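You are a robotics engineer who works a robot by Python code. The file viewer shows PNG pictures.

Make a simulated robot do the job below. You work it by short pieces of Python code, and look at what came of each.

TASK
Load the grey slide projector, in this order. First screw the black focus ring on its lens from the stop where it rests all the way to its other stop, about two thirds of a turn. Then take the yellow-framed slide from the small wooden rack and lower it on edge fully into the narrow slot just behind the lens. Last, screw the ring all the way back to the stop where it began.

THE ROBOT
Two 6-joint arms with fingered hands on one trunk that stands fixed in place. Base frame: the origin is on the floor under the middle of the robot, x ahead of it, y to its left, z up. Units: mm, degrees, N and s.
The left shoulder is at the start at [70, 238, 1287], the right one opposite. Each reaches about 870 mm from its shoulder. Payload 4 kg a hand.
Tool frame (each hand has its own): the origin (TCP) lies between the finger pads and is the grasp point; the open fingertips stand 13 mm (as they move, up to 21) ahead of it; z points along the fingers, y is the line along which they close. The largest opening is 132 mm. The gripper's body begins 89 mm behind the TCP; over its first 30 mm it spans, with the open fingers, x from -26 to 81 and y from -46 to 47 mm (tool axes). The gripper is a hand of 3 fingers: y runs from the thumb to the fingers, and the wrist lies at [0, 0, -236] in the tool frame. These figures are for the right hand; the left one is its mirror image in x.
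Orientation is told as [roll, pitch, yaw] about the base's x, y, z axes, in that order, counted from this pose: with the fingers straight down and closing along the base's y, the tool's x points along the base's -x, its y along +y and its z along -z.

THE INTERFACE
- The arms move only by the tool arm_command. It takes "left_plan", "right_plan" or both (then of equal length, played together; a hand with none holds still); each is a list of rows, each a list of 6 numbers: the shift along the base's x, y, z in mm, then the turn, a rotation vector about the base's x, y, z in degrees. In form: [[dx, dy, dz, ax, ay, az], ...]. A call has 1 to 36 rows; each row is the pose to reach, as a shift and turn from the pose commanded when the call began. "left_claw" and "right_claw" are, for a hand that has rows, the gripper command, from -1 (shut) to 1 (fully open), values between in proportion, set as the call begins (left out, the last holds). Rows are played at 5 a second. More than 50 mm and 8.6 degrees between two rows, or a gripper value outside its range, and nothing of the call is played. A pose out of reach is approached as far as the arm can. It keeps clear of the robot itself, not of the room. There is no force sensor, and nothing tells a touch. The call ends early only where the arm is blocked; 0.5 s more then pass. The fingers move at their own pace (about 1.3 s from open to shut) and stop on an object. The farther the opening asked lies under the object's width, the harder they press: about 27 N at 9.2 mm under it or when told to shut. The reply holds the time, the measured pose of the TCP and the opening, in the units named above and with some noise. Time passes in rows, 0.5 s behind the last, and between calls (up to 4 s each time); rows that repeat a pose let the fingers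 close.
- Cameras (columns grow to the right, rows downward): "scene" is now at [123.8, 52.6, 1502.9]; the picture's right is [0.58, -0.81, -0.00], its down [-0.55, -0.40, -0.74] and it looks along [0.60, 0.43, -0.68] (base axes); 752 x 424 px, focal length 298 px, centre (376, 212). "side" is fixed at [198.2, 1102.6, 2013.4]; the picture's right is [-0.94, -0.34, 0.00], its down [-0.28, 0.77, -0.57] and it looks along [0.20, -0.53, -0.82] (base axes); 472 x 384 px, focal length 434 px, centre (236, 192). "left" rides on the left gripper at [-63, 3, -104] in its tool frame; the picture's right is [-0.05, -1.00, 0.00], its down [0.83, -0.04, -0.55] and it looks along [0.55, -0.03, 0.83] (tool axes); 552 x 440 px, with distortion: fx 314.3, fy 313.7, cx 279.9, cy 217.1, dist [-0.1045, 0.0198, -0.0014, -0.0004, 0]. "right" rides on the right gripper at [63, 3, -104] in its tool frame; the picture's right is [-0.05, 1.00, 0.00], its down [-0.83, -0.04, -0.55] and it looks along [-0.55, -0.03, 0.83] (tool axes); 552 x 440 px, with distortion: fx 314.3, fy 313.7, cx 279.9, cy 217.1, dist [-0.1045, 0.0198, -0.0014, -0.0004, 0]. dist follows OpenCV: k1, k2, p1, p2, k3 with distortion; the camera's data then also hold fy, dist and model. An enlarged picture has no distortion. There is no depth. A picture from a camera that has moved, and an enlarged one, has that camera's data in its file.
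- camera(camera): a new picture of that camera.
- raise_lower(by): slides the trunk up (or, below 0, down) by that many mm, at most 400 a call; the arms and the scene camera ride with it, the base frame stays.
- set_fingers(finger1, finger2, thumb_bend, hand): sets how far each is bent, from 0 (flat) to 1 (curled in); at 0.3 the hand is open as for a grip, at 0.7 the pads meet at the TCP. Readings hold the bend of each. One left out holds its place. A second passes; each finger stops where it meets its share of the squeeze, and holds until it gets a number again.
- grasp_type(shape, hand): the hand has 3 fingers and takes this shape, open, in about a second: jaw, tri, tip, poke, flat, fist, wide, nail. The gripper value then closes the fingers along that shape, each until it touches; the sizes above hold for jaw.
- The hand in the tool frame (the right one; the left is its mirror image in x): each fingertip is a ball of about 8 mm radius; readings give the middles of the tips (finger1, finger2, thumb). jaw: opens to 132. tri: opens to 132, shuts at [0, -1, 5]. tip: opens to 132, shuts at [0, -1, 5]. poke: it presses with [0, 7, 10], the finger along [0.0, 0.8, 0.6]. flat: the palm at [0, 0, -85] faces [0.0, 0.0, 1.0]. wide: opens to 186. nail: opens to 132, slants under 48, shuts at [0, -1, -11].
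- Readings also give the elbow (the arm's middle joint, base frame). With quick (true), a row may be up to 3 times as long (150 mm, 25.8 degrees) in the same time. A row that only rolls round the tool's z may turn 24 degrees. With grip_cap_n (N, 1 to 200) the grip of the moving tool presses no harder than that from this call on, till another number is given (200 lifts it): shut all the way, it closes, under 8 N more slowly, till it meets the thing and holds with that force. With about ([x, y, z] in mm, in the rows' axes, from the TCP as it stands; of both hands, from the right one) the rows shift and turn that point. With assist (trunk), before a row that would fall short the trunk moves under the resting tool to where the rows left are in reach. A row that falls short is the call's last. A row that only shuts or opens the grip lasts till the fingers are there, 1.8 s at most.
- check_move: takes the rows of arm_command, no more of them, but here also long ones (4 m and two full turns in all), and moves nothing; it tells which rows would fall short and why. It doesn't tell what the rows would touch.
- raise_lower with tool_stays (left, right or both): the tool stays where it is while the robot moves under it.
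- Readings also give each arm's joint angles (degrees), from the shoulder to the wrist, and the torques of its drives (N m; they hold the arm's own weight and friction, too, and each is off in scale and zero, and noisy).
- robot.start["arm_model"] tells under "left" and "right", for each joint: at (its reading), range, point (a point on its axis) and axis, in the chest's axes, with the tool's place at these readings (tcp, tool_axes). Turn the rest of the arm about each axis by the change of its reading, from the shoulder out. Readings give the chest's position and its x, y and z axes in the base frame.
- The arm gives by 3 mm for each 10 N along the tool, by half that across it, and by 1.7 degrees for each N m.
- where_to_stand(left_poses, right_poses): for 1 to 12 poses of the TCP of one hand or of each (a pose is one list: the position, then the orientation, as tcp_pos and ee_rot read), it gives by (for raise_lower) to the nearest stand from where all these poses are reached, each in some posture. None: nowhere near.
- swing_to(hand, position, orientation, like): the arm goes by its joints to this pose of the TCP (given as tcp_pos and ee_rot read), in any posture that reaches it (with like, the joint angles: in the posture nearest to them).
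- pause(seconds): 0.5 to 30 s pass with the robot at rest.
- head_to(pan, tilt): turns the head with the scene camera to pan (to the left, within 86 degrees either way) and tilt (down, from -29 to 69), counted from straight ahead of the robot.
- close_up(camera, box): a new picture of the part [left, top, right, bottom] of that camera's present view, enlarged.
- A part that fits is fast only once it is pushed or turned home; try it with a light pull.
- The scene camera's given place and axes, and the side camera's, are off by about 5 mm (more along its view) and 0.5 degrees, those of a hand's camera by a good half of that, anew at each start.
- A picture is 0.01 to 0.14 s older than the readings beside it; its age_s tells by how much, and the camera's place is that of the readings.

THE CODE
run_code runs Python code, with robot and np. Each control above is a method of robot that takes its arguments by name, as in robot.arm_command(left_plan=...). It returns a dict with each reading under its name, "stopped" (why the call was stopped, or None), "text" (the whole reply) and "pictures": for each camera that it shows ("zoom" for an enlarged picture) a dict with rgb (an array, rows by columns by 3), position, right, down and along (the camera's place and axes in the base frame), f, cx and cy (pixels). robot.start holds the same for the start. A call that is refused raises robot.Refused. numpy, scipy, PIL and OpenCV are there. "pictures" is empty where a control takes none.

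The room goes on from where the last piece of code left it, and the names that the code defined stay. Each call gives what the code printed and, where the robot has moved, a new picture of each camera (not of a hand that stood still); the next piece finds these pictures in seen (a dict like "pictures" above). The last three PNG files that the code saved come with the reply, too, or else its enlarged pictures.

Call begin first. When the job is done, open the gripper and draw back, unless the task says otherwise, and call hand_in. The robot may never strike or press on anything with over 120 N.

Request:
begin()

```text
The code runs in /workdir/runs/start0.
time: 0.0
left_tcp_pos: [376.0, 407.6, 1153.8]
left_ee_rot: [0.1, 0.1, 0.0]
left_width: 132.0
left_shape: jaw
left_bend: [0.3, 0.3, 0.3]
left_fingertips: [[-11.9, 73.4, 5.6], [12.1, 73.8, 5.2], [0.6, -75.4, 4.5]]
left_joint angles: [7.5, 110.8, 0.0, 121.8, -68.4, 85.7, -60.4]
left_joint torques: [8.52, 10.23, 0.08, -2.25, -0.01, 0.05, -0.01]
left_elbow: [84.9, 537.7, 1402.9]
right_tcp_pos: [647.6, 18.3, 1153.7]
right_ee_rot: [-0.1, 0.1, -0.1]
right_width: 132.0
right_shape: jaw
right_bend: [0.3, 0.3, 0.3]
right_fingertips: [[11.8, 73.7, 5.1], [-11.9, 74.9, 4.7], [0.4, -74.7, 4.3]]
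right_joint angles: [99.5, -23.5, 0.0, 1.6, 3.8, -100.2, -66.1]
right_joint torques: [19.37, 1.37, 0.14, 5.67, 0.0, -0.06, -0.06]
right_elbow: [357.0, -110.3, 1365.1]
trunk travel left (down, up): [-733.0, 207.0]
chest position: [4.0, 2.6, 1287.8]
chest axes: [[1.0, 0.0002, -0.0027], [-0.0002, 1.0, -0.0017], [0.0027, 0.0017, 1.0]]
head pan, tilt: [35.7, 42.5]
at 0 s; pictures: scene, right, left, side
```

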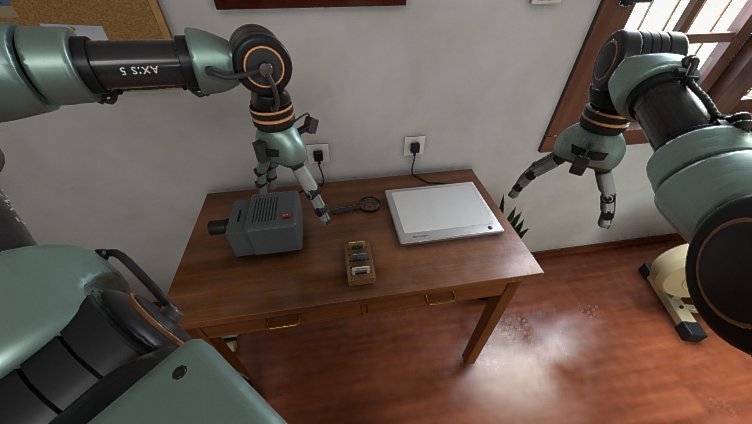

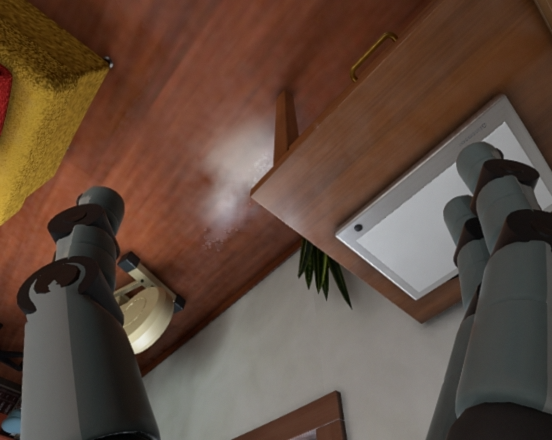

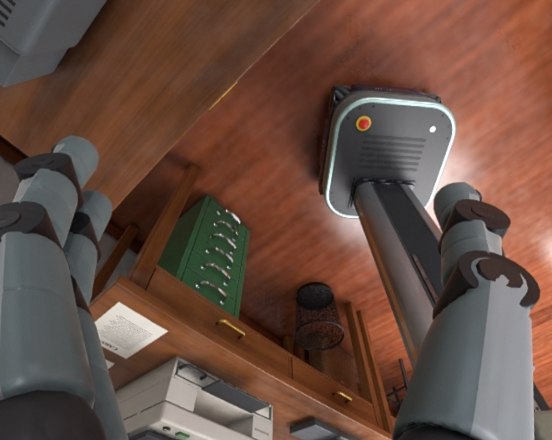

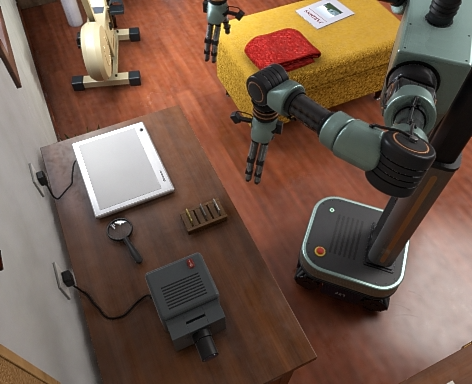

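```python
import json
from PIL import Image
print(robot.start.keys())
print(json.dumps(robot.start['arm_model'],default=lambda o:np.array(o).tolist()))
for c,p in robot.start['pictures'].items(): print(c,{k:v for k,v in p.items() if k!='rgb'})
z1=robot.close_up(camera='scene',box=[195,175,325,270])
z2=robot.close_up(camera='scene',box=[325,230,395,295])
z3=robot.close_up(camera='side',box=[135,245,245,370])
print({k:v for k,v in z3['pictures']['zoom'].items() if k!='rgb'}, z3['pictures']['zoom']['rgb'].shape)
```

```text
dict_keys(['stopped', 'text', 'time', 'left_tcp_pos', 'left_ee_rot', 'left_width', 'left_shape', 'left_bend', 'left_fingertips', 'left_joint angles', 'left_joint torques', 'left_elbow', 'right_tcp_pos', 'right_ee_rot', 'right_width', 'right_shape', 'right_bend', 'right_fingertips', 'right_joint angles', 'right_joint torques', 'right_elbow', 'trunk travel left (down, up)', 'chest position', 'chest axes', 'head pan, tilt', 'pictures', 'arm_model'])
{"left": {"at": [7.52, 110.82, 0.0, 121.79, -68.41, 85.68, -60.4], "range": [[-66.0, 170.0], [-23.0, 147.0], [0.0, 0.0], [2.0, 144.0], [-164.0, 164.0], [-115.0, 115.0], [-172.0, 172.0]], "point": [[66.6, 165.7, 0.9], [66.6, 235.5, 1.0], [62.0, 325.4, 35.0], [81.0, 535.0, 118.4], [183.0, 509.0, 122.1], [369.0, 403.4, 106.5], [369.3, 403.6, 51.5]], "axis": [[0.0, -1.0, -0.0017], [0.991, -0.0002, 0.1335], [0.0, 0.0, 0.0], [0.1248, 0.3569, -0.9258], [-0.8674, 0.4923, 0.0728], [0.4938, 0.8695, 0.0043], [-0.0043, -0.0025, 1.0]], "slides": [false, false, false, false, false, false, false], "tcp": [370.1, 404.0, -129.8], "tool_axes": [[-1.0, -0.0001, -0.0043], [-0.0001, 1.0, 0.0025], [0.0043, 0.0025, -1.0]]}, "right": {"at": [99.49, -23.49, 0.0, 1.58, 3.82, -100.24, -66.12], "range": [[-66.0, 170.0], [-23.0, 147.0], [0.0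, 0.0], [2.0, 144.0], [-164.0, 164.0], [-115.0, 115.0], [-172.0, 172.0]], "point": [[66.6, -170.0, 0.3], [66.6, -239.8, 0.2], [153.5, -201.5, 15.1], [351.4, -112.2, 79.2], [447.9, -71.6, 68.1], [640.8, 13.8, 107.0], [641.0, 13.9, 52.0]], "axis": [[0.0, -1.0, -0.0017], [0.1675, 0.0016, -0.9859], [0.0, 0.0, 0.0], [0.3929, -0.9173, 0.0652], [0.8992, 0.3981, 0.1814], [0.4049, -0.9144, -0.0004], [0.0032, 0.0018, -1.0]], "slides": [false, false, false, false, false, false, false], "tcp": [641.6, 14.2, -129.3], "tool_axes": [[-1.0, 0.0, -0.0032], [0.0, 1.0, 0.0018], [0.0032, 0.0018, -1.0]]}}
scene {'position': array([ 123.8,   52.6, 1502.9]), 'right': array([ 5.833e-01, -8.122e-01, -2.000e-04]), 'down': array([-0.5503, -0.395 , -0.7357]), 'along': array([ 0.5975,  0.4292, -0.6773]), 'f': 298.4, 'cx': 376.0, 'cy': 212.0, 'age_s': 0.028}
right {'position': array([ 583.3,   20.7, 1257.4]), 'right': array([ 0.0525,  0.9987, -0.0028]), 'down': array([ 0.8317, -0.0421,  0.5536]), 'along': array([ 0.5528, -0.0314, -0.8328]), 'f': 314.3, 'cx': 279.9, 'cy': 217.1, 'fy': 313.7, 'dist': array([-0.1045,  0.0198, -0.0014, -0.0004,  0.    ]), 'model': 'radial', 'age_s': 0.041}
left {'position': array([ 438.4,  410.9, 1256.2]), 'right': array([ 5.230e-02, -9.986e-01, -2.000e-04]), 'down': array([-0.8309, -0.0437,  0.5548]), 'along': array([-0.554 , -0.0288, -0.832 ]), 'f': 314.3, 'cx': 279.9, 'cy': 217.1, 'fy': 313.7, 'dist': array([-0.1045,  0.0198, -0.0014, -0.0004,  0.    ]), 'model': 'radial', 'age_s': 0.03}
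side {'position': array([ 198.2, 1102.6, 2013.4]), 'right': array([-0.939 , -0.3438,  0.    ]), 'down': array([-0.2829,  0.7728, -0.5681]), 'along': array([ 0.1953, -0.5335, -0.823 ]), 'f': 433.8, 'cx': 236.0, 'cy': 192.0, 'age_s': 0.035}
{'position': array([ 198.2, 1102.6, 2013.4]), 'right': array([-0.939 , -0.3438,  0.    ]), 'down': array([-0.2829,  0.7728, -0.5681]), 'along': array([ 0.1953, -0.5335, -0.823 ]), 'f': 1332.7, 'cx': 377.3, 'cy': -162.8, 'age_s': 0.035} (384, 472, 3)
at 0 s; pictures: 002_zoom.png, 003_zoom.png, 004_zoom.png
```

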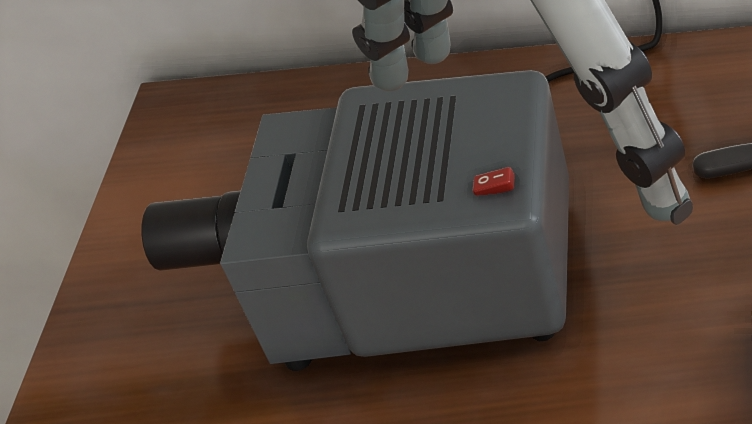

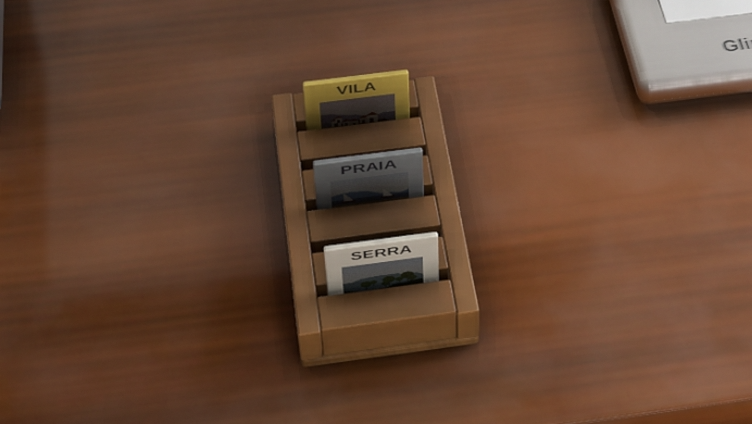

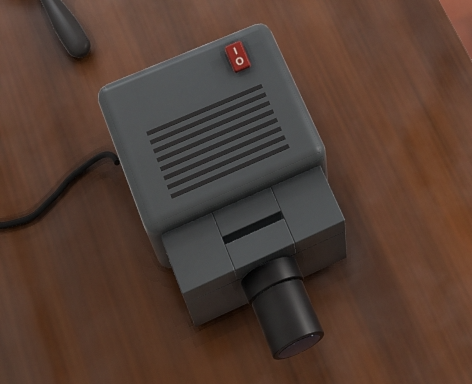

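```python
import cv2
from scipy.spatial.transform import Rotation as Rot
np.set_printoptions(precision=2,suppress=True,linewidth=150)
def ray(p,u,v):
    if 'dist' in p and p.get('dist') is not None:
        K=np.array([[p['f'],0,p['cx']],[0,p.get('fy',p['f']),p['cy']],[0,0,1]])
        x,y=cv2.undistortPoints(np.array([[[u,v]]],float),K,np.array(p['dist']))[0,0]
    else:
        x=(u-p['cx'])/p['f'];y=(v-p['cy'])/p.get('fy',p['f'])
    d=np.array(p['along'])+x*np.array(p['right'])+y*np.array(p['down'])
    return np.array(p['position']),d/np.linalg.norm(d)
def tri(*obs):
    A=np.zeros((3,3));b=np.zeros(3);rs=[]
    for p,u,v in obs:
        o,d=ray(p,u,v);M=np.eye(3)-np.outer(d,d);A+=M;b+=M@o;rs.append((o,M))
    X=np.linalg.solve(A,b)
    return X,[round(float(np.linalg.norm(M@(X-o))),1) for o,M in rs]
def atz(p,u,v,z):
    o,d=ray(p,u,v);return o+d*(z-o[2])/d[2]
def proj(p,X):
    X=np.array(X,float)-p['position'];x=X@p['right'];y=X@p['down'];z=X@p['along'];x=x/z;y=y/z
    if 'dist' in p and p.get('dist') is not None:
        k1,k2,p1,p2,k3=p['dist'];r2=x*x+y*y;k=1+k1*r2+k2*r2*r2
        x,y=x*k+2*p1*x*y+p2*(r2+2*x*x),y*k+p1*(r2+2*y*y)+2*p2*x*y
    return np.array([x*p['f']+p['cx'],y*p.get('fy',p['f'])+p['cy']])
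def zoom(c,box): return robot.close_up(camera=c,box=[int(b) for b in box])['pictures']['zoom']
A=z1['pictures']['zoom'];B=z2['pictures']['zoom'];C=z3['pictures']['zoom']
print('slot near',tri((A,278,208),(C,281,215)))
print('slot far',tri((A,290,154),(C,224,239)))
print('switch',tri((A,494,181),(C,237,56)))
print('front near top',tri((A,221,263),(C,345,222)))
print('front far top',tri((A,263,114),(C,183,290)))
D=zoom('side',[172,190,238,242])
E=zoom('side',[175,310,235,370])
F=zoom('scene',[200,205,260,245])
```

```text
slot near (array([407.14, 767.19, 870.77]), [3.5, 3.5])
slot far (array([444.52, 804.29, 873.28]), [3.7, 3.7])
switch (array([498.66, 649.68, 890.3 ]), [3.1, 3.1])
front near top (array([353.42, 753.47, 870.62]), [2.7, 2.7])
front far top (array([459.22, 855.95, 874.45]), [3.6, 3.6])
at 0 s; pictures: 005_zoom.png, 006_zoom.png, 007_zoom.png
```

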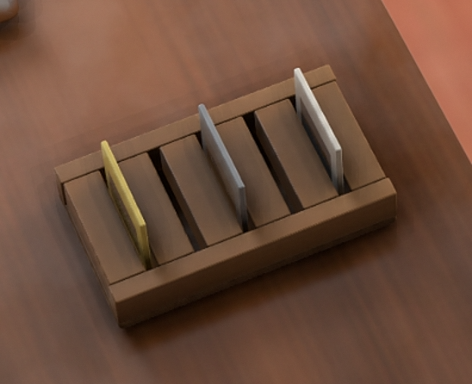

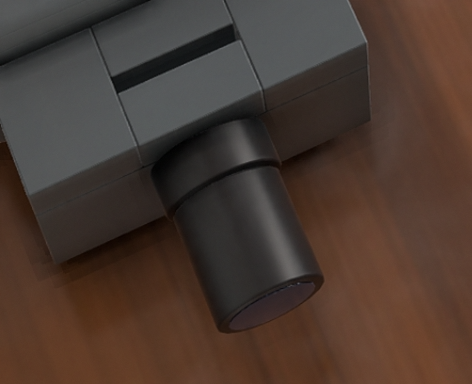

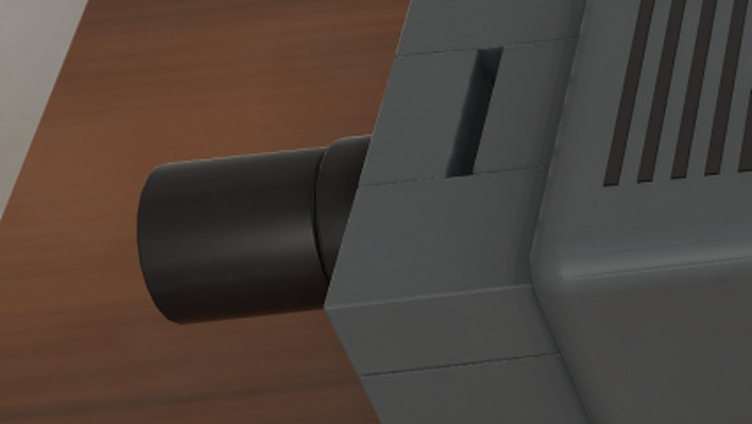

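```python
S0=robot.start['pictures']['scene'];T0=robot.start['pictures']['side']
print('yellow top left',tri((B,304,81),(D,144,225)))
print('yellow top right',tri((B,408,71),(D,104,142)))
print('grey top left',tri((B,313,161),(D,243,187)))
print('grey top right',tri((B,422,149),(D,202,105)))
print('white top left',tri((B,324,246),(D,339,150)))
print('white top right',tri((B,438,233),(D,297,69)))
print('rack near left top',tri((B,299,335),(D,396,192)))
print('rack near right top',tri((B,479,311),(D,330,65)))
print('rack far left top',tri((B,273,95),(D,114,302)))
print('rack near left bot',tri((B,302,365),(D,396,219)))
print('desk near right',tri((S0,543,272),(T0,180,106)))
print('desk far right',tri((S0,471,169),(T0,40,148)))
print('slot n',tri((F,460,176),(E,237,32)))
print('slot f',tri((F,490,48),(E,115,85)))
print('seam n',tri((F,359,185),(E,262,86)))
print('seam f',tri((F,395,56),(E,137,146)))
print('lens front ctr',tri((F,166,243),(E,272,304)))
print('ring back ctr',tri((F,345,225),(E,226,195)))
```

```text
yellow top left (array([575.52, 477.95, 811.1 ]), [2.2, 2.2])
yellow top right (array([610.73, 442.82, 809.31]), [2.4, 2.4])
grey top left (array([541.08, 443.99, 810.73]), [2.5, 2.5])
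grey top right (array([576.37, 408.64, 809.34]), [2.3, 2.3])
white top left (array([507.44, 410.21, 810.19]), [2.6, 2.6])
white top right (array([542.72, 374.55, 808.8 ]), [2.3, 2.3])
rack near left top (array([481.52, 404.87, 779.11]), [3.2, 3.2])
rack near right top (array([537.47, 348.45, 778.15]), [2.4, 2.4])
rack far left top (array([581.18, 503.95, 779.46]), [3.1, 3.1])
rack near left bot (array([481.77, 405.27, 755.27]), [3.2, 3.2])
desk near right (array([863.06, -42.  , 749.87]), [2.1, 2.1])
desk far right (array([1264.1 ,  351.85,  750.78]), [2.9, 2.9])
slot n (array([406.21, 766.83, 871.35]), [3.0, 3.0])
slot f (array([444.56, 805.16, 872.42]), [3.3, 3.3])
seam n (array([387.  , 784.85, 873.23]), [3.6, 3.6])
seam f (array([425.96, 824.95, 872.45]), [3.3, 3.3])
lens front ctr (array([355.67, 855.34, 833.93]), [4.0, 4.0])
ring back ctr (array([391.02, 820.93, 832.25]), [3.3, 3.3])
at 0 s; pictures: none, as the robot has not moved
```

```python
from scipy.optimize import least_squares
R0=np.diag([-1.,1,-1])
def R_of(rpy): return Rot.from_euler('xyz',rpy,degrees=True).as_matrix()@R0
def rpy_of(R): return Rot.from_matrix(R@R0.T).as_euler('xyz',degrees=True)
AM=robot.start['arm_model']['left']
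def fk(q,chest):
    R=np.eye(3);t=np.zeros(3);pts=[]
    for i in range(7):
        ax=np.array(AM['axis'][i]);p=np.array(AM['point'][i])
        pts.append(R@p+t+chest)
        if np.linalg.norm(ax)<.5: continue
        Ri=Rot.from_rotvec(ax/np.linalg.norm(ax)*np.radians(q[i]-AM['at'][i])).as_matrix()
        t=t+R@(p-Ri@p);R=R@Ri
    return R@np.array(AM['tcp'])+t+chest, R@np.array(AM['tool_axes']).T,pts
idx=[0,1,3,4,5,6]
lo=np.array([AM['range'][i][0] for i in idx]);hi=np.array([AM['range'][i][1] for i in idx])
def ik(P,R,cz,q0=None,n=12):
    chest=np.array([4,2.6,cz]);sols=[];rng=np.random.default_rng(0)
    def f(x):
        q=np.zeros(7);q[idx]=x;p,r,_=fk(q,chest)
        return np.r_[p-P,Rot.from_matrix(r@R.T).as_rotvec()*300]
    for k in range(n if q0 is None else 1):
        x0=rng.uniform(lo,hi) if q0 is None else np.clip(np.array(q0)[idx],lo+.01,hi-.01)
        s=least_squares(f,x0,bounds=(lo,hi),max_nfev=60)
        if s.cost<1 and not any(np.abs(s.x-o[idx]).max()<2 for o in sols):
            q=np.zeros(7);q[idx]=s.x;sols.append(q)
    return sols
a=np.array([-.7071,.7071,0]);s_=np.array([.7071,.7071,0]);up=np.array([0,0,1.])
def Rring(th,yaw=135):
    # th: lean of wrist toward the robot's side
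    Rb=R_of([0,0,yaw])
    R=Rot.from_rotvec(-a*np.radians(th)).as_matrix()@Rb
    return R
print(Rring(90)[:,2])
Lc=np.array([370,841,828.])
for cz in [1100,1000]:
  for yaw in [135,-45]:
    for th in [10,20,50,80]:
        ss=ik(Lc,Rring(th,yaw),cz,n=8)
        print(cz,yaw,th,[(q.round().astype(int).tolist(),fk(q,np.array([4,2.6,cz]))[2][3].round().astype(int).tolist()) for q in ss])
```

```text
[ 0.71  0.71 -0.  ]
1100 135 10 [([55, 67, 0, 22, -145, 86, -14], [191, 533, 1053]), ([55, 67, 0, 22, 35, -86, 166], [191, 533, 1054])]
1100 135 20 []
1100 135 50 []
1100 135 80 []
1100 -45 10 [([79, 65, 0, 2, 13, -78, -20], [212, 528, 1105]), ([55, 67, 0, 22, 34, -86, -14], [191, 533, 1054])]
1100 -45 20 []
1100 -45 50 []
1100 -45 80 []
1000 135 10 [([76, 67, 0, 22, -164, 96, -17], [202, 532, 1001]), ([-55, 114, 0, 19, -29, 77, -15], [195, 531, 1051]), ([-56, 114, 0, 19, 151, -77, 165], [195, 531, 1051])]
1000 135 20 []
1000 135 50 []
1000 135 80 []
1000 -45 10 [([76, 67, 0, 22, -164, 96, 163], [202, 532, 1001]), ([99, 64, 0, 3, -5, -87, -20], [203, 527, 1053]), ([80, 66, 0, 19, 12, -95, -18], [205, 531, 1009])]
1000 -45 20 []
1000 -45 50 []
1000 -45 80 []
at 0 s; pictures: none, as the robot has not moved
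```

```python
import time
t0=time.time()
for cz in [1287,1240,1200]:
  for yaw in [135]:
    for th in [15,20,30,50,70,85]:
        ss=ik(Lc,Rring(th,yaw),cz,n=8)
        print(cz,yaw,th,[(q.round().astype(int).tolist(),fk(q,np.array([4,2.6,cz]))[2][3].round().astype(int).tolist()) for q in ss if q[5]>0])
print(time.time()-t0)
```

```text
1287 135 15 []
1287 135 20 []
1287 135 30 [([1, 63, 0, 40, -108, 41, -2], [103, 525, 1145])]
1287 135 50 [([-21, 65, 0, 55, -133, 10, 39], [48, 528, 1149])]
1287 135 70 [([-18, 54, 0, 50, 88, 17, 168], [42, 499, 1101])]
1287 135 85 [([-1, 45, 0, 26, 48, 37, -165], [97, 465, 1061])]
1240 135 15 []
1240 135 20 [([17, 65, 0, 33, -116, 60, -6], [138, 529, 1121])]
1240 135 30 [([-13, 73, 0, 51, -99, 40, 7], [79, 545, 1144])]
1240 135 50 []
1240 135 70 [([-32, 65, 0, 63, 117, 22, 153], [24, 529, 1111])]
1240 135 85 []
1200 135 15 [([30, 66, 0, 27, -125, 70, -10], [163, 530, 1102])]
1200 135 20 [([8, 71, 0, 42, -109, 62, -1], [115, 542, 1104])]
1200 135 30 []
1200 135 50 []
1200 135 70 [([-53, 82, 0, 71, 131, 33, 163], [52, 555, 1149])]
1200 135 85 [([-31, 61, 0, 62, 101, 37, 164], [19, 520, 1054])]
18.439971923828125
at 0 s; pictures: none, as the robot has not moved
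```

```python
def rodr(ax,an):
    K=np.array([[0,-ax[2],ax[1]],[ax[2],0,-ax[0]],[-ax[1],ax[0],0]]);return np.eye(3)+np.sin(an)*K+(1-np.cos(an))*K@K
AX=[np.array(v)/max(np.linalg.norm(v),1e-9) for v in AM['axis']];PT=[np.array(v) for v in AM['point']]
def fkj(q,chest):
    R=np.eye(3);t=np.zeros(3);P=[];W=[]
    for i in idx:
        P.append(R@PT[i]+t+chest);W.append(R@AX[i])
        Ri=rodr(AX[i],np.radians(q[i]-AM['at'][i]));t=t+R@(PT[i]-Ri@PT[i]);R=R@Ri
    p=R@np.array(AM['tcp'])+t+chest
    P=np.array(P);W=np.array(W)
    return p,R@np.array(AM['tool_axes']).T,np.vstack([np.cross(W,p-P).T,300*W.T]),P
def ik1(P,R,cz,q0,lim=True):
    q=np.array(q0,float);chest=np.array([4,2.6,cz])
    for it in range(80):
        p,r,J,pts=fkj(q,chest)
        e=np.r_[P-p,300*Rot.from_matrix(R@r.T).as_rotvec()]
        if np.linalg.norm(e)<.3: break
        dq=J.T@np.linalg.solve(J@J.T+25*np.eye(6),e);m=np.abs(dq).max()
        if m>.3:dq*=.3/m
        q[idx]+=np.degrees(dq)
        if lim:q[idx]=np.clip(q[idx],lo,hi)
    return q,np.linalg.norm(e),pts
def Rring(th,ph=0,yaw=135):
    # ph>0: wrist leans outward along the lens axis
    return rodr(-a,np.radians(th))@rodr(s_,-np.radians(ph))@R_of([0,0,yaw])
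print(Rring(0,20)[:,2])
for cz in [1260,1220,1180]:
  for ph in [-20,0,15]:
    q=np.array([17,65,0,33,-116,60,-6.]);out=[]
    for th in range(10,96,5):
        q2,e,pts=ik1(Lc,Rring(th,ph),cz,q,lim=False)
        ok=e<1 and (q2[idx][:3]>lo[:3]).all()
        if e<1:q=q2
        if th%10==0: out.append((th,q[[0,3,4,5,6]].round().astype(int).tolist() if ok else None))
    print(cz,ph,out)
```

```text
[ 0.24 -0.24 -0.94]
1260 -20 [(10, None), (20, [20, 39, -151, 63, 15]), (30, [3, 54, -147, 55, 32]), (40, [-9, 62, -154, 47, 51]), (50, [-16, 66, -170, 41, 71]), (60, [-17, 66, -190, 39, 89]), (70, [-16, 63, -213, 39, 107]), (80, [-11, 55, -237, 40, 126]), (90, [-3, 42, -263, 43, 147])]
1260 0 [(10, None), (20, [22, 26, -119, 58, -11]), (30, [-7, 47, -103, 41, 4]), (40, [-24, 57, -105, 22, 20]), (50, [-31, 61, -147, 10, 64]), (60, [-31, 62, -217, 12, 130]), (70, [-26, 58, -253, 19, 156]), (80, [-18, 49, -279, 28, 173]), (90, [-5, 31, -304, 40, 189])]
1260 15 [(10, None), (20, None), (30, [15, 20, -84, 52, -37]), (40, [-13, 39, -55, 33, -40]), (50, [-23, 45, -25, 21, -65]), (60, [-24, 46, 10, 19, -104]), (70, [-19, 40, 26, 27, -127]), (80, [-6, 25, 22, 40, -135]), (90, None)]
1220 -20 [(10, [48, 16, -166, 69, -1]), (20, [15, 47, -145, 69, 17]), (30, [-4, 61, -140, 58, 36]), (40, [-18, 69, -146, 48, 57]), (50, [-26, 73, -163, 43, 79]), (60, [-27, 74, -183, 43, 96]), (70, [-24, 72, -203, 44, 109]), (80, [-19, 66, -224, 45, 121]), (90, [-12, 57, -246, 47, 137])]
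1220 0 [(10, None), (20, [12, 38, -112, 61, -3]), (30, [-21, 54, -91, 37, 10]), (40, None), (50, None), (60, [-57, 70, -42, -24, -15]), (70, [-40, 67, -55, -26, -25]), (80, [-30, 61, -77, -31, -18]), (90, [-19, 50, -100, -38, -6])]
1220 15 [(10, None), (20, None), (30, [-5, 36, -70, 48, -26]), (40, [-33, 49, -31, 27, -42]), (50, [-46, 55, 23, 18, -90]), (60, [-43, 56, 51, 19, -126]), (70, [-35, 53, 56, 25, -142]), (80, [-24, 46, 49, 34, -148]), (90, [-9, 29, 34, 47, -146])]
1180 -20 [(10, [39, 31, -159, 79, 2]), (20, [12, 53, -140, 73, 19]), (30, [-12, 66, -131, 58, 40]), (40, None), (50, None), (60, None), (70, [-37, 79, -193, 49, 118]), (80, [-28, 75, -213, 51, 123]), (90, [-21, 68, -233, 52, 132])]
1180 0 [(10, None), (20, [5, 45, -105, 63, 1]), (30, None), (40, None), (50, None), (60, None), (70, None), (80, [-45, 70, -239, 40, 162]), (90, [-31, 62, -261, 42, 166])]
1180 15 [(10, None), (20, [41, 11, -112, 70, -31]), (30, None), (40, None), (50, None), (60, None), (70, None), (80, None), (90, None)]
at 0 s; pictures: none, as the robot has not moved
```

```python
st={'P':np.array(robot.start['left_tcp_pos'],float),'R':R_of(robot.start['left_ee_rot']),'last':robot.start}
def rep(r,full=False):
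    st['last']=r
    P=np.array(r['left_tcp_pos']);R=R_of(r['left_ee_rot'])
    print('t',r['time'],'stop',r['stopped'],'P',P,'dP',P-st['P'],'dR',Rot.from_matrix(R@st['R'].T).as_rotvec(degrees=True),'w',r['left_width'],'q',np.round(r['left_joint angles']).astype(int).tolist(),'cz',r['chest position'][2])
    if full or r['stopped']: print(r['text'])
def rows_of(poses):
    return [list(map(float,np.r_[P-st['P'],Rot.from_matrix(R@st['R'].T).as_rotvec(degrees=True)])) for P,R in poses]
def line(P,R=None,mm=25,dg=5,P0=None,R0_=None):
    P0=st['P'] if P0 is None else P0;Ra=st['R'] if R0_ is None else R0_
    P=np.array(P,float);R=Ra if R is None else R
    rv=Rot.from_matrix(R@Ra.T).as_rotvec()
    n=int(max(1,np.ceil(np.linalg.norm(P-P0)/mm),np.ceil(np.degrees(np.linalg.norm(rv))/dg)))
    return [(P0+(P-P0)*k/n,Rot.from_rotvec(rv*k/n).as_matrix()@Ra) for k in range(1,n+1)]
def play(poses,quiet=False,**kw):
    for i in range(0,len(poses),36):
        ch=poses[i:i+36]
        r=robot.arm_command(left_plan=rows_of(ch),**kw)
        if r['stopped']:
            rep(r);st['P']=np.array(r['left_tcp_pos'],float);st['R']=R_of(r['left_ee_rot']);raise RuntimeError('stopped')
        st['P'],st['R']=ch[-1];st['last']=r
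    if not quiet: rep(r)
    return r
def go(P,R=None,mm=25,dg=5,**kw): return play(line(P,R,mm,dg),**kw)
def chk(poses):
    r=robot.check_move(left_plan=rows_of(poses));print(r['text'])
def claw(w): return float(np.clip(w/66-1,-1,1))
def cam(c): return robot.camera(camera=c)['pictures'][c]
def save(p,name,sc=1):
    im=Image.fromarray(p['rgb'] if isinstance(p,dict) else p)
    if sc!=1: im=im.resize((int(im.width*sc),int(im.height*sc)),Image.LANCZOS)
    im.save(name)
Rv=Rring(35);Pv=Lc-90*Rv[:,2]
print(Pv,rpy_of(Rv))
# first turn the hand high up, then go over
p1=line([376,560,1090],R_of([0,0,100]),40,8)
p2=line(Pv,Rv,30,6,*p1[-1])
chk(p1+p2)
q=np.array(robot.start['left_joint angles'])
for P,R in p1+p2:
    q,e,pts=ik1(P,R,1287,q);print(P,q.round(),round(e,1),pts[2].round())
```

```text
[333.5  804.5  901.72] [-35.   0. 135.]
left hand would fall short: row 3, 4, 5, 6, 7, 8, 9, 10, 11, 12, 13, 14, 15, 16, 17, 18, 19, 20, 21, 22, 23, 24 (row 3: the arm can't take that pose from this posture; short by 14.0 mm and 8.0 degrees; the last pose is in reach with the trunk moved by 100.0 mm; with assist the robot looks for a place from which the rows are in reach)
left fingertips at the last pose, as now bent (base frame): [[283.0, 772.0, 856.0], [300.0, 755.0, 855.0], [377.0, 849.0, 942.0]]
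[ 376.    419.32 1148.89] [  9. 105.   0. 120. -73.  91. -53.] 0.0 [  87.  548. 1373.]
[ 376.    431.05 1143.98] [ 17.  90.   0. 119. -82. 105. -44.] 0.4 [  99.  559. 1297.]
[ 376.    442.77 1139.08] [ 15.  92.   0. 117. -82. 103. -39.] 7.5 [ 100.  559. 1296.]
[ 376.    454.49 1134.17] [ 12.  95.   0. 117. -80.  98. -32.] 19.8 [ 123.  552. 1239.]
[ 376.    466.22 1129.26] [ 11.  95.   0. 116. -81.  98. -26.] 24.2 [ 123.  552. 1239.]
[ 376.    477.94 1124.35] [ 10.  95.   0. 114. -81.  98. -20.] 29.7 [ 123.  552. 1238.]
[ 376.    489.66 1119.45] [  9.  95.   0. 113. -82.  97. -13.] 35.5 [ 123.  552. 1236.]
[ 376.    501.38 1114.54] [  9.  95.   0. 111. -83.  97.  -7.] 41.0 [ 123.  551. 1234.]
[ 376.    513.11 1109.63] [  8.  94.   0. 110. -83.  97.  -1.] 46.2 [ 124.  551. 1232.]
[ 376.    524.83 1104.72] [  8.  94.   0. 108. -84.  97.   5.] 51.0 [ 124.  550. 1230.]
[ 376.    536.55 1099.82] [  7.  93.   0. 106. -85.  97.  11.] 55.4 [ 125.  550. 1227.]
[ 376.    548.28 1094.91] [  7.  93.   0. 105. -85.  97.  17.] 59.2 [ 126.  549. 1225.]
[ 376.  560. 1090.] [  6.  92.   0. 103. -86.  97.  22.] 62.3 [ 127.  548. 1223.]
[ 372.14  582.23 1072.88] [  3.  88.   0. 103. -94.  91.  26.] 88.7 [ 115.  548. 1365.]
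[ 368.27  604.45 1055.77] [ -1.  88.   0. 103. -97.  85.  30.] 113.7 [ 120.  548. 1361.]
[ 364.41  626.68 1038.65] [ -6.  88.   0. 104. -99.  79.  33.] 138.4 [ 126.  548. 1357.]
[ 360.54  648.91 1021.54] [ -11.   88.    0.  104. -101.   72.   37.] 163.1 [ 132.  548. 1351.]
[ 356.68  671.14 1004.42] [ -17.   88.    0.  104. -103.   64.   40.] 188.7 [ 138.  548. 1345.]
[352.82 693.36 987.3 ] [ -23.   88.    0.  103. -105.   56.   42.] 215.4 [ 143.  548. 1337.]
[348.95 715.59 970.19] [ -29.   88.    0.  102. -105.   48.   44.] 242.7 [ 149.  548. 1328.]
[345.09 737.82 953.07] [ -36.   88.    0.  100. -105.   39.   45.] 267.9 [ 153.  548. 1318.]
[341.23 760.04 935.96] [ -42.   88.    0.   97. -103.   30.   46.] 284.5 [ 156.  548. 1308.]
[337.36 782.27 918.84] [ -44.   95.    0.   91. -101.   24.   47.] 238.3 [  67.  551. 1214.]
[333.5  804.5  901.72] [-54.  95.   0.  81. -98.  11.  48.] 178.7 [  63.  554. 1228.]
at 0 s; pictures: scene, side
```

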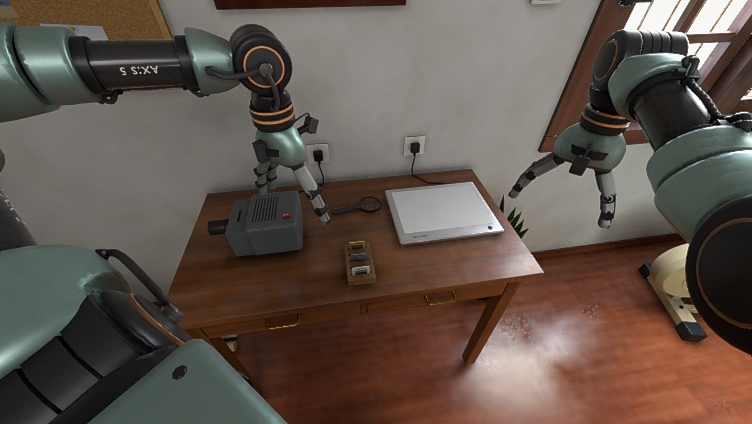

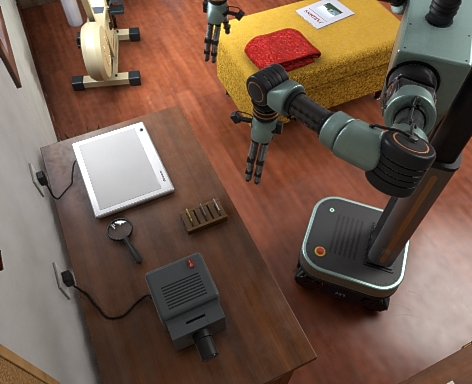

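```python
r=robot.raise_lower(by=80);st['P']=st['P']+[0,0,80];rep(r)
def sim(poses,cz=None,every=1):
    q=np.array(st['last']['left_joint angles']);cz=st['last']['chest position'][2] if cz is None else cz
    for k,(P,R) in enumerate(poses):
        q,e,pts=ik1(P,R,cz,q)
        if k%every==0 or e>1 or k==len(poses)-1: print(k,P.round(),q.round(),round(e,1),'elbow',pts[2].round())
p1=line([450,480,1080],R_of([0,0,70]),40,8)
p2=line([420,680,1000],Rring(15),40,8,*p1[-1])
p3=line(Pv,Rv,30,6,*p2[-1])
sim(p1+p2+p3,every=2)
chk(p1+p2+p3)
```

```text
t 1.5 stop None P [ 376.7  409.  1232.7] dP [ 0.7  1.4 -1.1] dR [-0.3 -0.   0. ] w 132.0 q [7, 111, 0, 122, -68, 86, -60] cz 1366.2
0 [ 384.  416. 1217.] [  3. 111.   0. 120. -70.  83. -54.] 0.0 elbow [  94.  538. 1483.]
2 [ 401.  432. 1183.] [ -4. 111.   0. 116. -73.  77. -42.] 0.0 elbow [ 109.  537. 1481.]
4 [ 417.  448. 1148.] [-13. 115.   0. 112. -72.  69. -30.] 0.0 elbow [ 130.  530. 1491.]
6 [ 434.  464. 1114.] [-23. 119.   0. 107. -68.  60. -19.] 0.0 elbow [ 160.  518. 1500.]
8 [ 450.  480. 1080.] [-33. 124.   0. 100. -62.  51.  -9.] 0.0 elbow [ 194.  503. 1502.]
10 [ 443.  524. 1062.] [-30. 113.   0.  98. -74.  54.   5.] 0.0 elbow [ 158.  534. 1460.]
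12 [ 437.  569. 1044.] [-25. 101.   0.  95. -86.  59.  16.] 0.0 elbow [ 122.  553. 1409.]
14 [ 430.  613. 1027.] [-17.  88.   0.  90. -98.  65.  26.] 5.6 elbow [ 112.  557. 1386.]
15 [ 427.  636. 1018.] [-30.  99.   0.  87. -88.  51.  32.] 7.0 elbow [  95.  559. 1348.]
16 [ 423.  658. 1009.] [-30.  96.   0.  84. -90.  51.  37.] 5.5 elbow [  95.  559. 1347.]
18 [408. 698. 986.] [ -28.   89.    0.   81. -100.   48.   43.] 18.5 elbow [ 134.  553. 1394.]
19 [395. 716. 972.] [ -31.   87.    0.   80. -103.   43.   43.] 38.3 elbow [ 139.  552. 1389.]
20 [383. 733. 958.] [ -31.   84.    0.   79. -106.   39.   43.] 38.9 elbow [ 126.  555. 1377.]
21 [371. 751. 944.] [ -31.   81.    0.   76. -109.   36.   41.] 34.4 elbow [ 110.  558. 1363.]
22 [358. 769. 930.] [-58.  97.   0.  73. -94.  12.  49.] 27.9 elbow [  71.  557. 1322.]
23 [346. 787. 916.] [-56.  92.   0.  70. -98.  10.  46.] 2.2 elbow [  82.  559. 1339.]
24 [333. 804. 902.] [-66.  96.   0.  67. -78.  -1.  34.] 127.6 elbow [ 147.  551. 1369.]
left hand would fall short: row 15, 16, 17, 18, 19, 20, 21, 22, 23, 24, 25 (row 15: the arm can't take that pose from this posture; short by 24.0 mm and 7.0 degrees; another posture of the arm reaches the last pose; with assist the robot looks for a place from which the rows are in reach)
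left fingertips at the last pose, as now bent (base frame): [[283.0, 772.0, 856.0], [300.0, 755.0, 855.0], [377.0, 849.0, 942.0]]
at 2 s; pictures: scene, right, left, side
```

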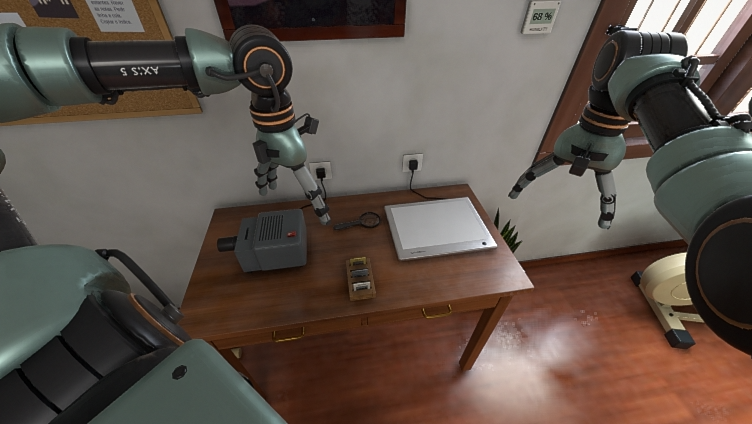

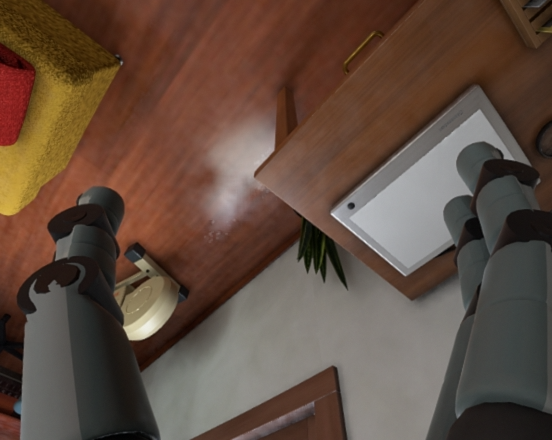

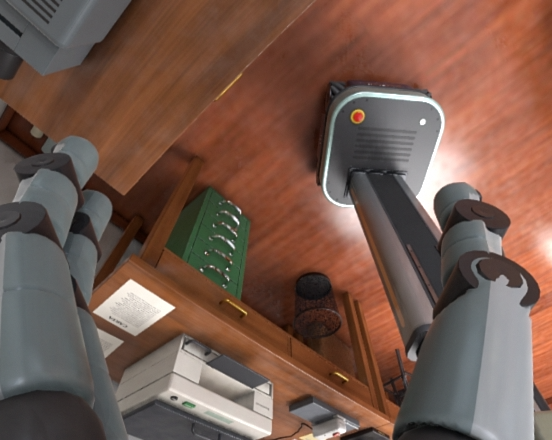

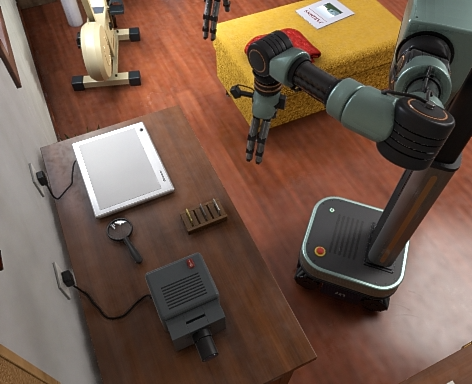

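```python
Pm=np.array([450,600,1030.]);Rm=R_of([0,0,135])
ss=ik(Pm,Rm,1366,n=14)
for q in ss: print(q.round(),fk(q,np.array([4,2.6,1366]))[2][3].round())
qA=[q for q in ss if q[1]<90 and q[5]>0][0]
q0=np.array(st['last']['left_joint angles'])
for t in np.linspace(0,1,6):
    p,R,pts=fk(q0+(qA-q0)*t,np.array([4,2.6,1366]));print(p.round(),R[:,2],pts[3].round())
```

```text
[  17.   60.    0.   77. -123.  101.   34.] [ 148.  515. 1222.]
[  17.   60.    0.   77.   57. -101. -146.] [ 148.  515. 1222.]
[-48. 120.   0.  77. -50.  50.  31.] [ 210.  515. 1455.]
[ 374.  406. 1235.] [ 0. -0. -1.] [  85.  538. 1484.]
[ 419.  460. 1228.] [ 0.12  0.   -0.99] [  90.  553. 1430.]
[ 447.  515. 1205.] [ 0.17  0.02 -0.98] [ 100.  559. 1375.]
[ 461.  562. 1162.] [ 0.17  0.03 -0.99] [ 113.  554. 1321.]
[ 461.  593. 1102.] [ 0.11  0.03 -0.99] [ 129.  539. 1270.]
[ 450.  600. 1030.] [ 0.  0. -1.] [ 148.  515. 1222.]
at 2 s; pictures: none, as the robot has not moved
```

```python
r=robot.swing_to(hand='left',position=Pm.tolist(),orientation=[0,0,135],like=qA.tolist())
st['P']=Pm.copy();st['R']=Rm.copy();rep(r,True)
```

```text
t 5.2 stop None P [ 450.7  600.3 1031. ] dP [0.7 0.3 1. ] dR [-0.07  0.21 -0.1 ] w 132.0 q [17, 60, 0, 78, -122, 101, 34] cz 1368.6
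time: 5.2
left_tcp_pos: [450.7, 600.3, 1031.0]
left_ee_rot: [0.2, -0.1, 134.9]
left_width: 132.0
left_shape: jaw
left_bend: [0.3, 0.3, 0.3]
left_fingertips: [[-11.9, 73.4, 5.6], [12.1, 73.8, 5.2], [0.6, -75.4, 4.5]]
left_joint angles: [16.8, 60.5, 0.0, 78.2, -121.9, 100.7, 34.5]
left_joint torques: [12.08, 13.09, 0.07, 3.52, 0.06, 0.01, 0.05]
left_elbow: [141.7, 517.8, 1222.0]
right_tcp_pos: [648.3, 18.3, 1233.8]
right_ee_rot: [-0.2, 0.2, -0.1]
right_width: 132.0
right_shape: jaw
right_bend: [0.3, 0.3, 0.3]
right_fingertips: [[11.8, 73.7, 5.1], [-11.9, 74.9, 4.7], [0.4, -74.7, 4.3]]
right_joint angles: [99.3, -23.5, 0.0, 1.8, 3.7, -100.3, -66.1]
right_joint torques: [19.39, 1.83, 0.21, 5.67, 0.0, -0.04, -0.08]
right_elbow: [356.7, -110.9, 1446.5]
trunk travel left (down, up): [-813.0, 127.0]
chest position: [3.6, 2.8, 1368.6]
chest axes: [[1.0, 0.0, -0.0029], [0.0, 1.0, -0.0019], [0.0029, 0.0019, 1.0]]
head pan, tilt: [35.7, 42.5]
at 5 s; pictures: scene, left, side
```

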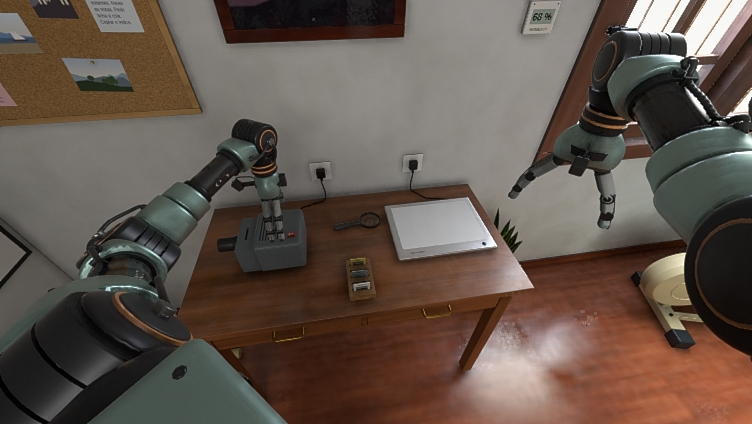

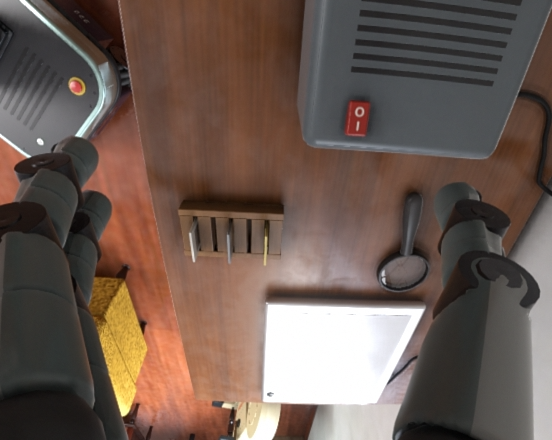

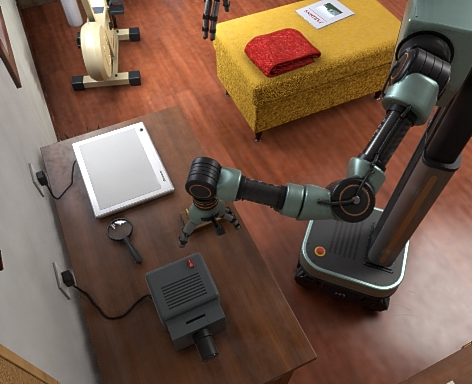

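```python
V={}
V['l0']=seen['left']
V['rack0']=zoom('left',[170,180,300,284])
zz=zoom('scene',[200,150,340,250])
zz=zoom('scene',[480,90,660,240])
```

```text
at 5 s; pictures: 015_zoom.png, 016_zoom.png, 017_zoom.png
```

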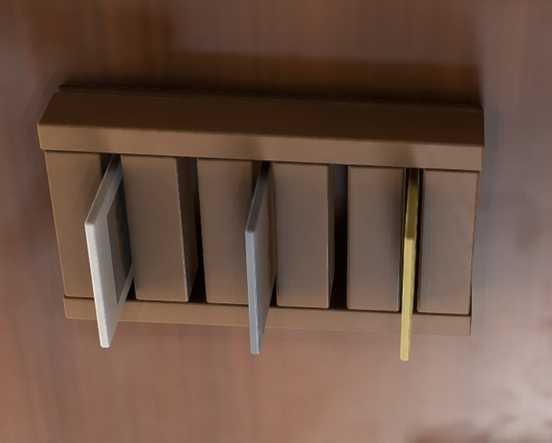

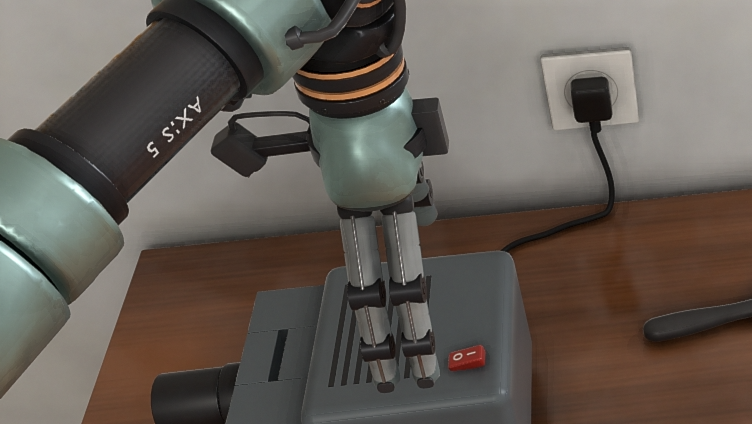

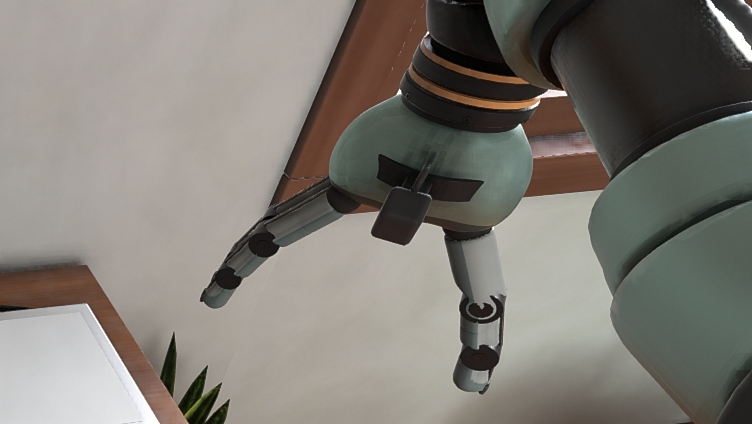

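```python
O=np.array([425.4,786,872.])
def W(av,sv,z): return np.array([O[0],O[1],0])+av*a+sv*s_+up*z
def L(P): d=np.array(P)-O;return np.array([d@a,d@s_,P[2]])
print(L(Lc),L(Pv),L(Pm))
p1=line(W(0,-40,965),Rring(15),30,6)
p2=line(W(80,-30,925),Rring(25),25,6,*p1[-1])
for cz in [1368,1400]:
    sim(p1+p2,cz=cz,every=2)
chk(p1+p2)
```

```text
[ 78.06  -0.28 828.  ] [ 78.06 -51.9  901.72] [-148.92 -114.13 1030.  ]
0 [ 441.  626. 1019.] [  13.   63.    0.   76. -120.   94.   32.] 0.0 elbow [ 132.  524. 1235.]
2 [424. 679. 998.] [   4.   69.    0.   71. -115.   81.   28.] 0.0 elbow [ 109.  537. 1256.]
4 [406. 731. 976.] [  -1.   71.    0.   64. -112.   69.   22.] 0.1 elbow [  99.  541. 1264.]
6 [385. 774. 955.] [  -7.   72.    0.   59. -107.   58.   16.] 0.0 elbow [  89.  543. 1268.]
8 [360. 805. 935.] [ -14.   73.    0.   55. -101.   47.   11.] 0.1 elbow [  77.  544. 1270.]
9 [348. 821. 925.] [-15.  72.   0.  52. -98.  42.   7.] 0.1 elbow [  73.  543. 1264.]
0 [ 441.  626. 1019.] [  12.   60.    0.   73. -123.   92.   30.] 0.2 elbow [ 134.  516. 1251.]
2 [424. 679. 998.] [   6.   64.    0.   68. -119.   80.   26.] 0.0 elbow [ 115.  527. 1265.]
4 [406. 731. 976.] [   3.   65.    0.   60. -117.   69.   19.] 0.0 elbow [ 107.  530. 1269.]
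6 [385. 774. 955.] [  -1.   66.    0.   54. -113.   58.   13.] 0.0 elbow [  99.  531. 1269.]
8 [360. 805. 935.] [  -5.   66.    0.   48. -108.   48.    6.] 0.0 elbow [  89.  530. 1267.]
9 [348. 821. 925.] [  -5.   65.    0.   44. -105.   43.    1.] 0.1 elbow [  88.  528. 1262.]
every row is in reach
left fingertips at the last pose, as now bent (base frame): [[293.0, 784.0, 889.0], [310.0, 767.0, 889.0], [397.0, 871.0, 953.0]]
at 5 s; pictures: scene, side
```

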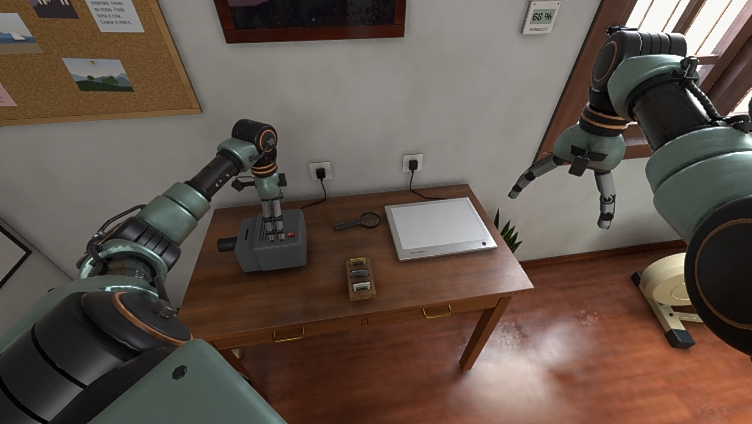

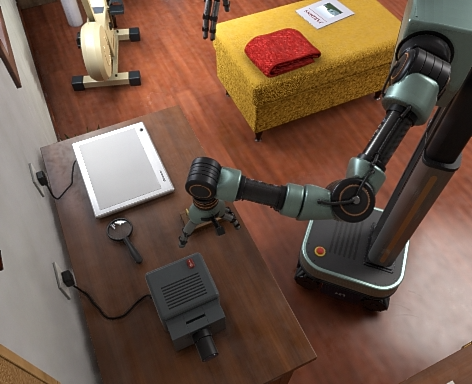

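```python
play(p1);robot.pause(seconds=0.5)
V['l1']=cam('left');save(V['l1'],'l1.png',2)
play(p2);robot.pause(seconds=0.5)
V['l2']=cam('left');save(V['l2'],'l2.png',2)
```

```text
t 6.9 stop None P [397.6 758.4 965.2] dP [0.48 0.68 0.2 ] dR [ 0.    0.14 -0.2 ] w 132.0 q [-3, 72, 0, 61, -109, 64, 18] cz 1368.6
t 9.2 stop None P [348.  821.1 924.4] dP [ 0.38 -0.25 -0.6 ] dR [-0.    0.28  0.3 ] w 132.0 q [-19, 74, 0, 54, -96, 41, 10] cz 1368.0
at 10 s; pictures: scene, left, side, l1.png, l2.png
```

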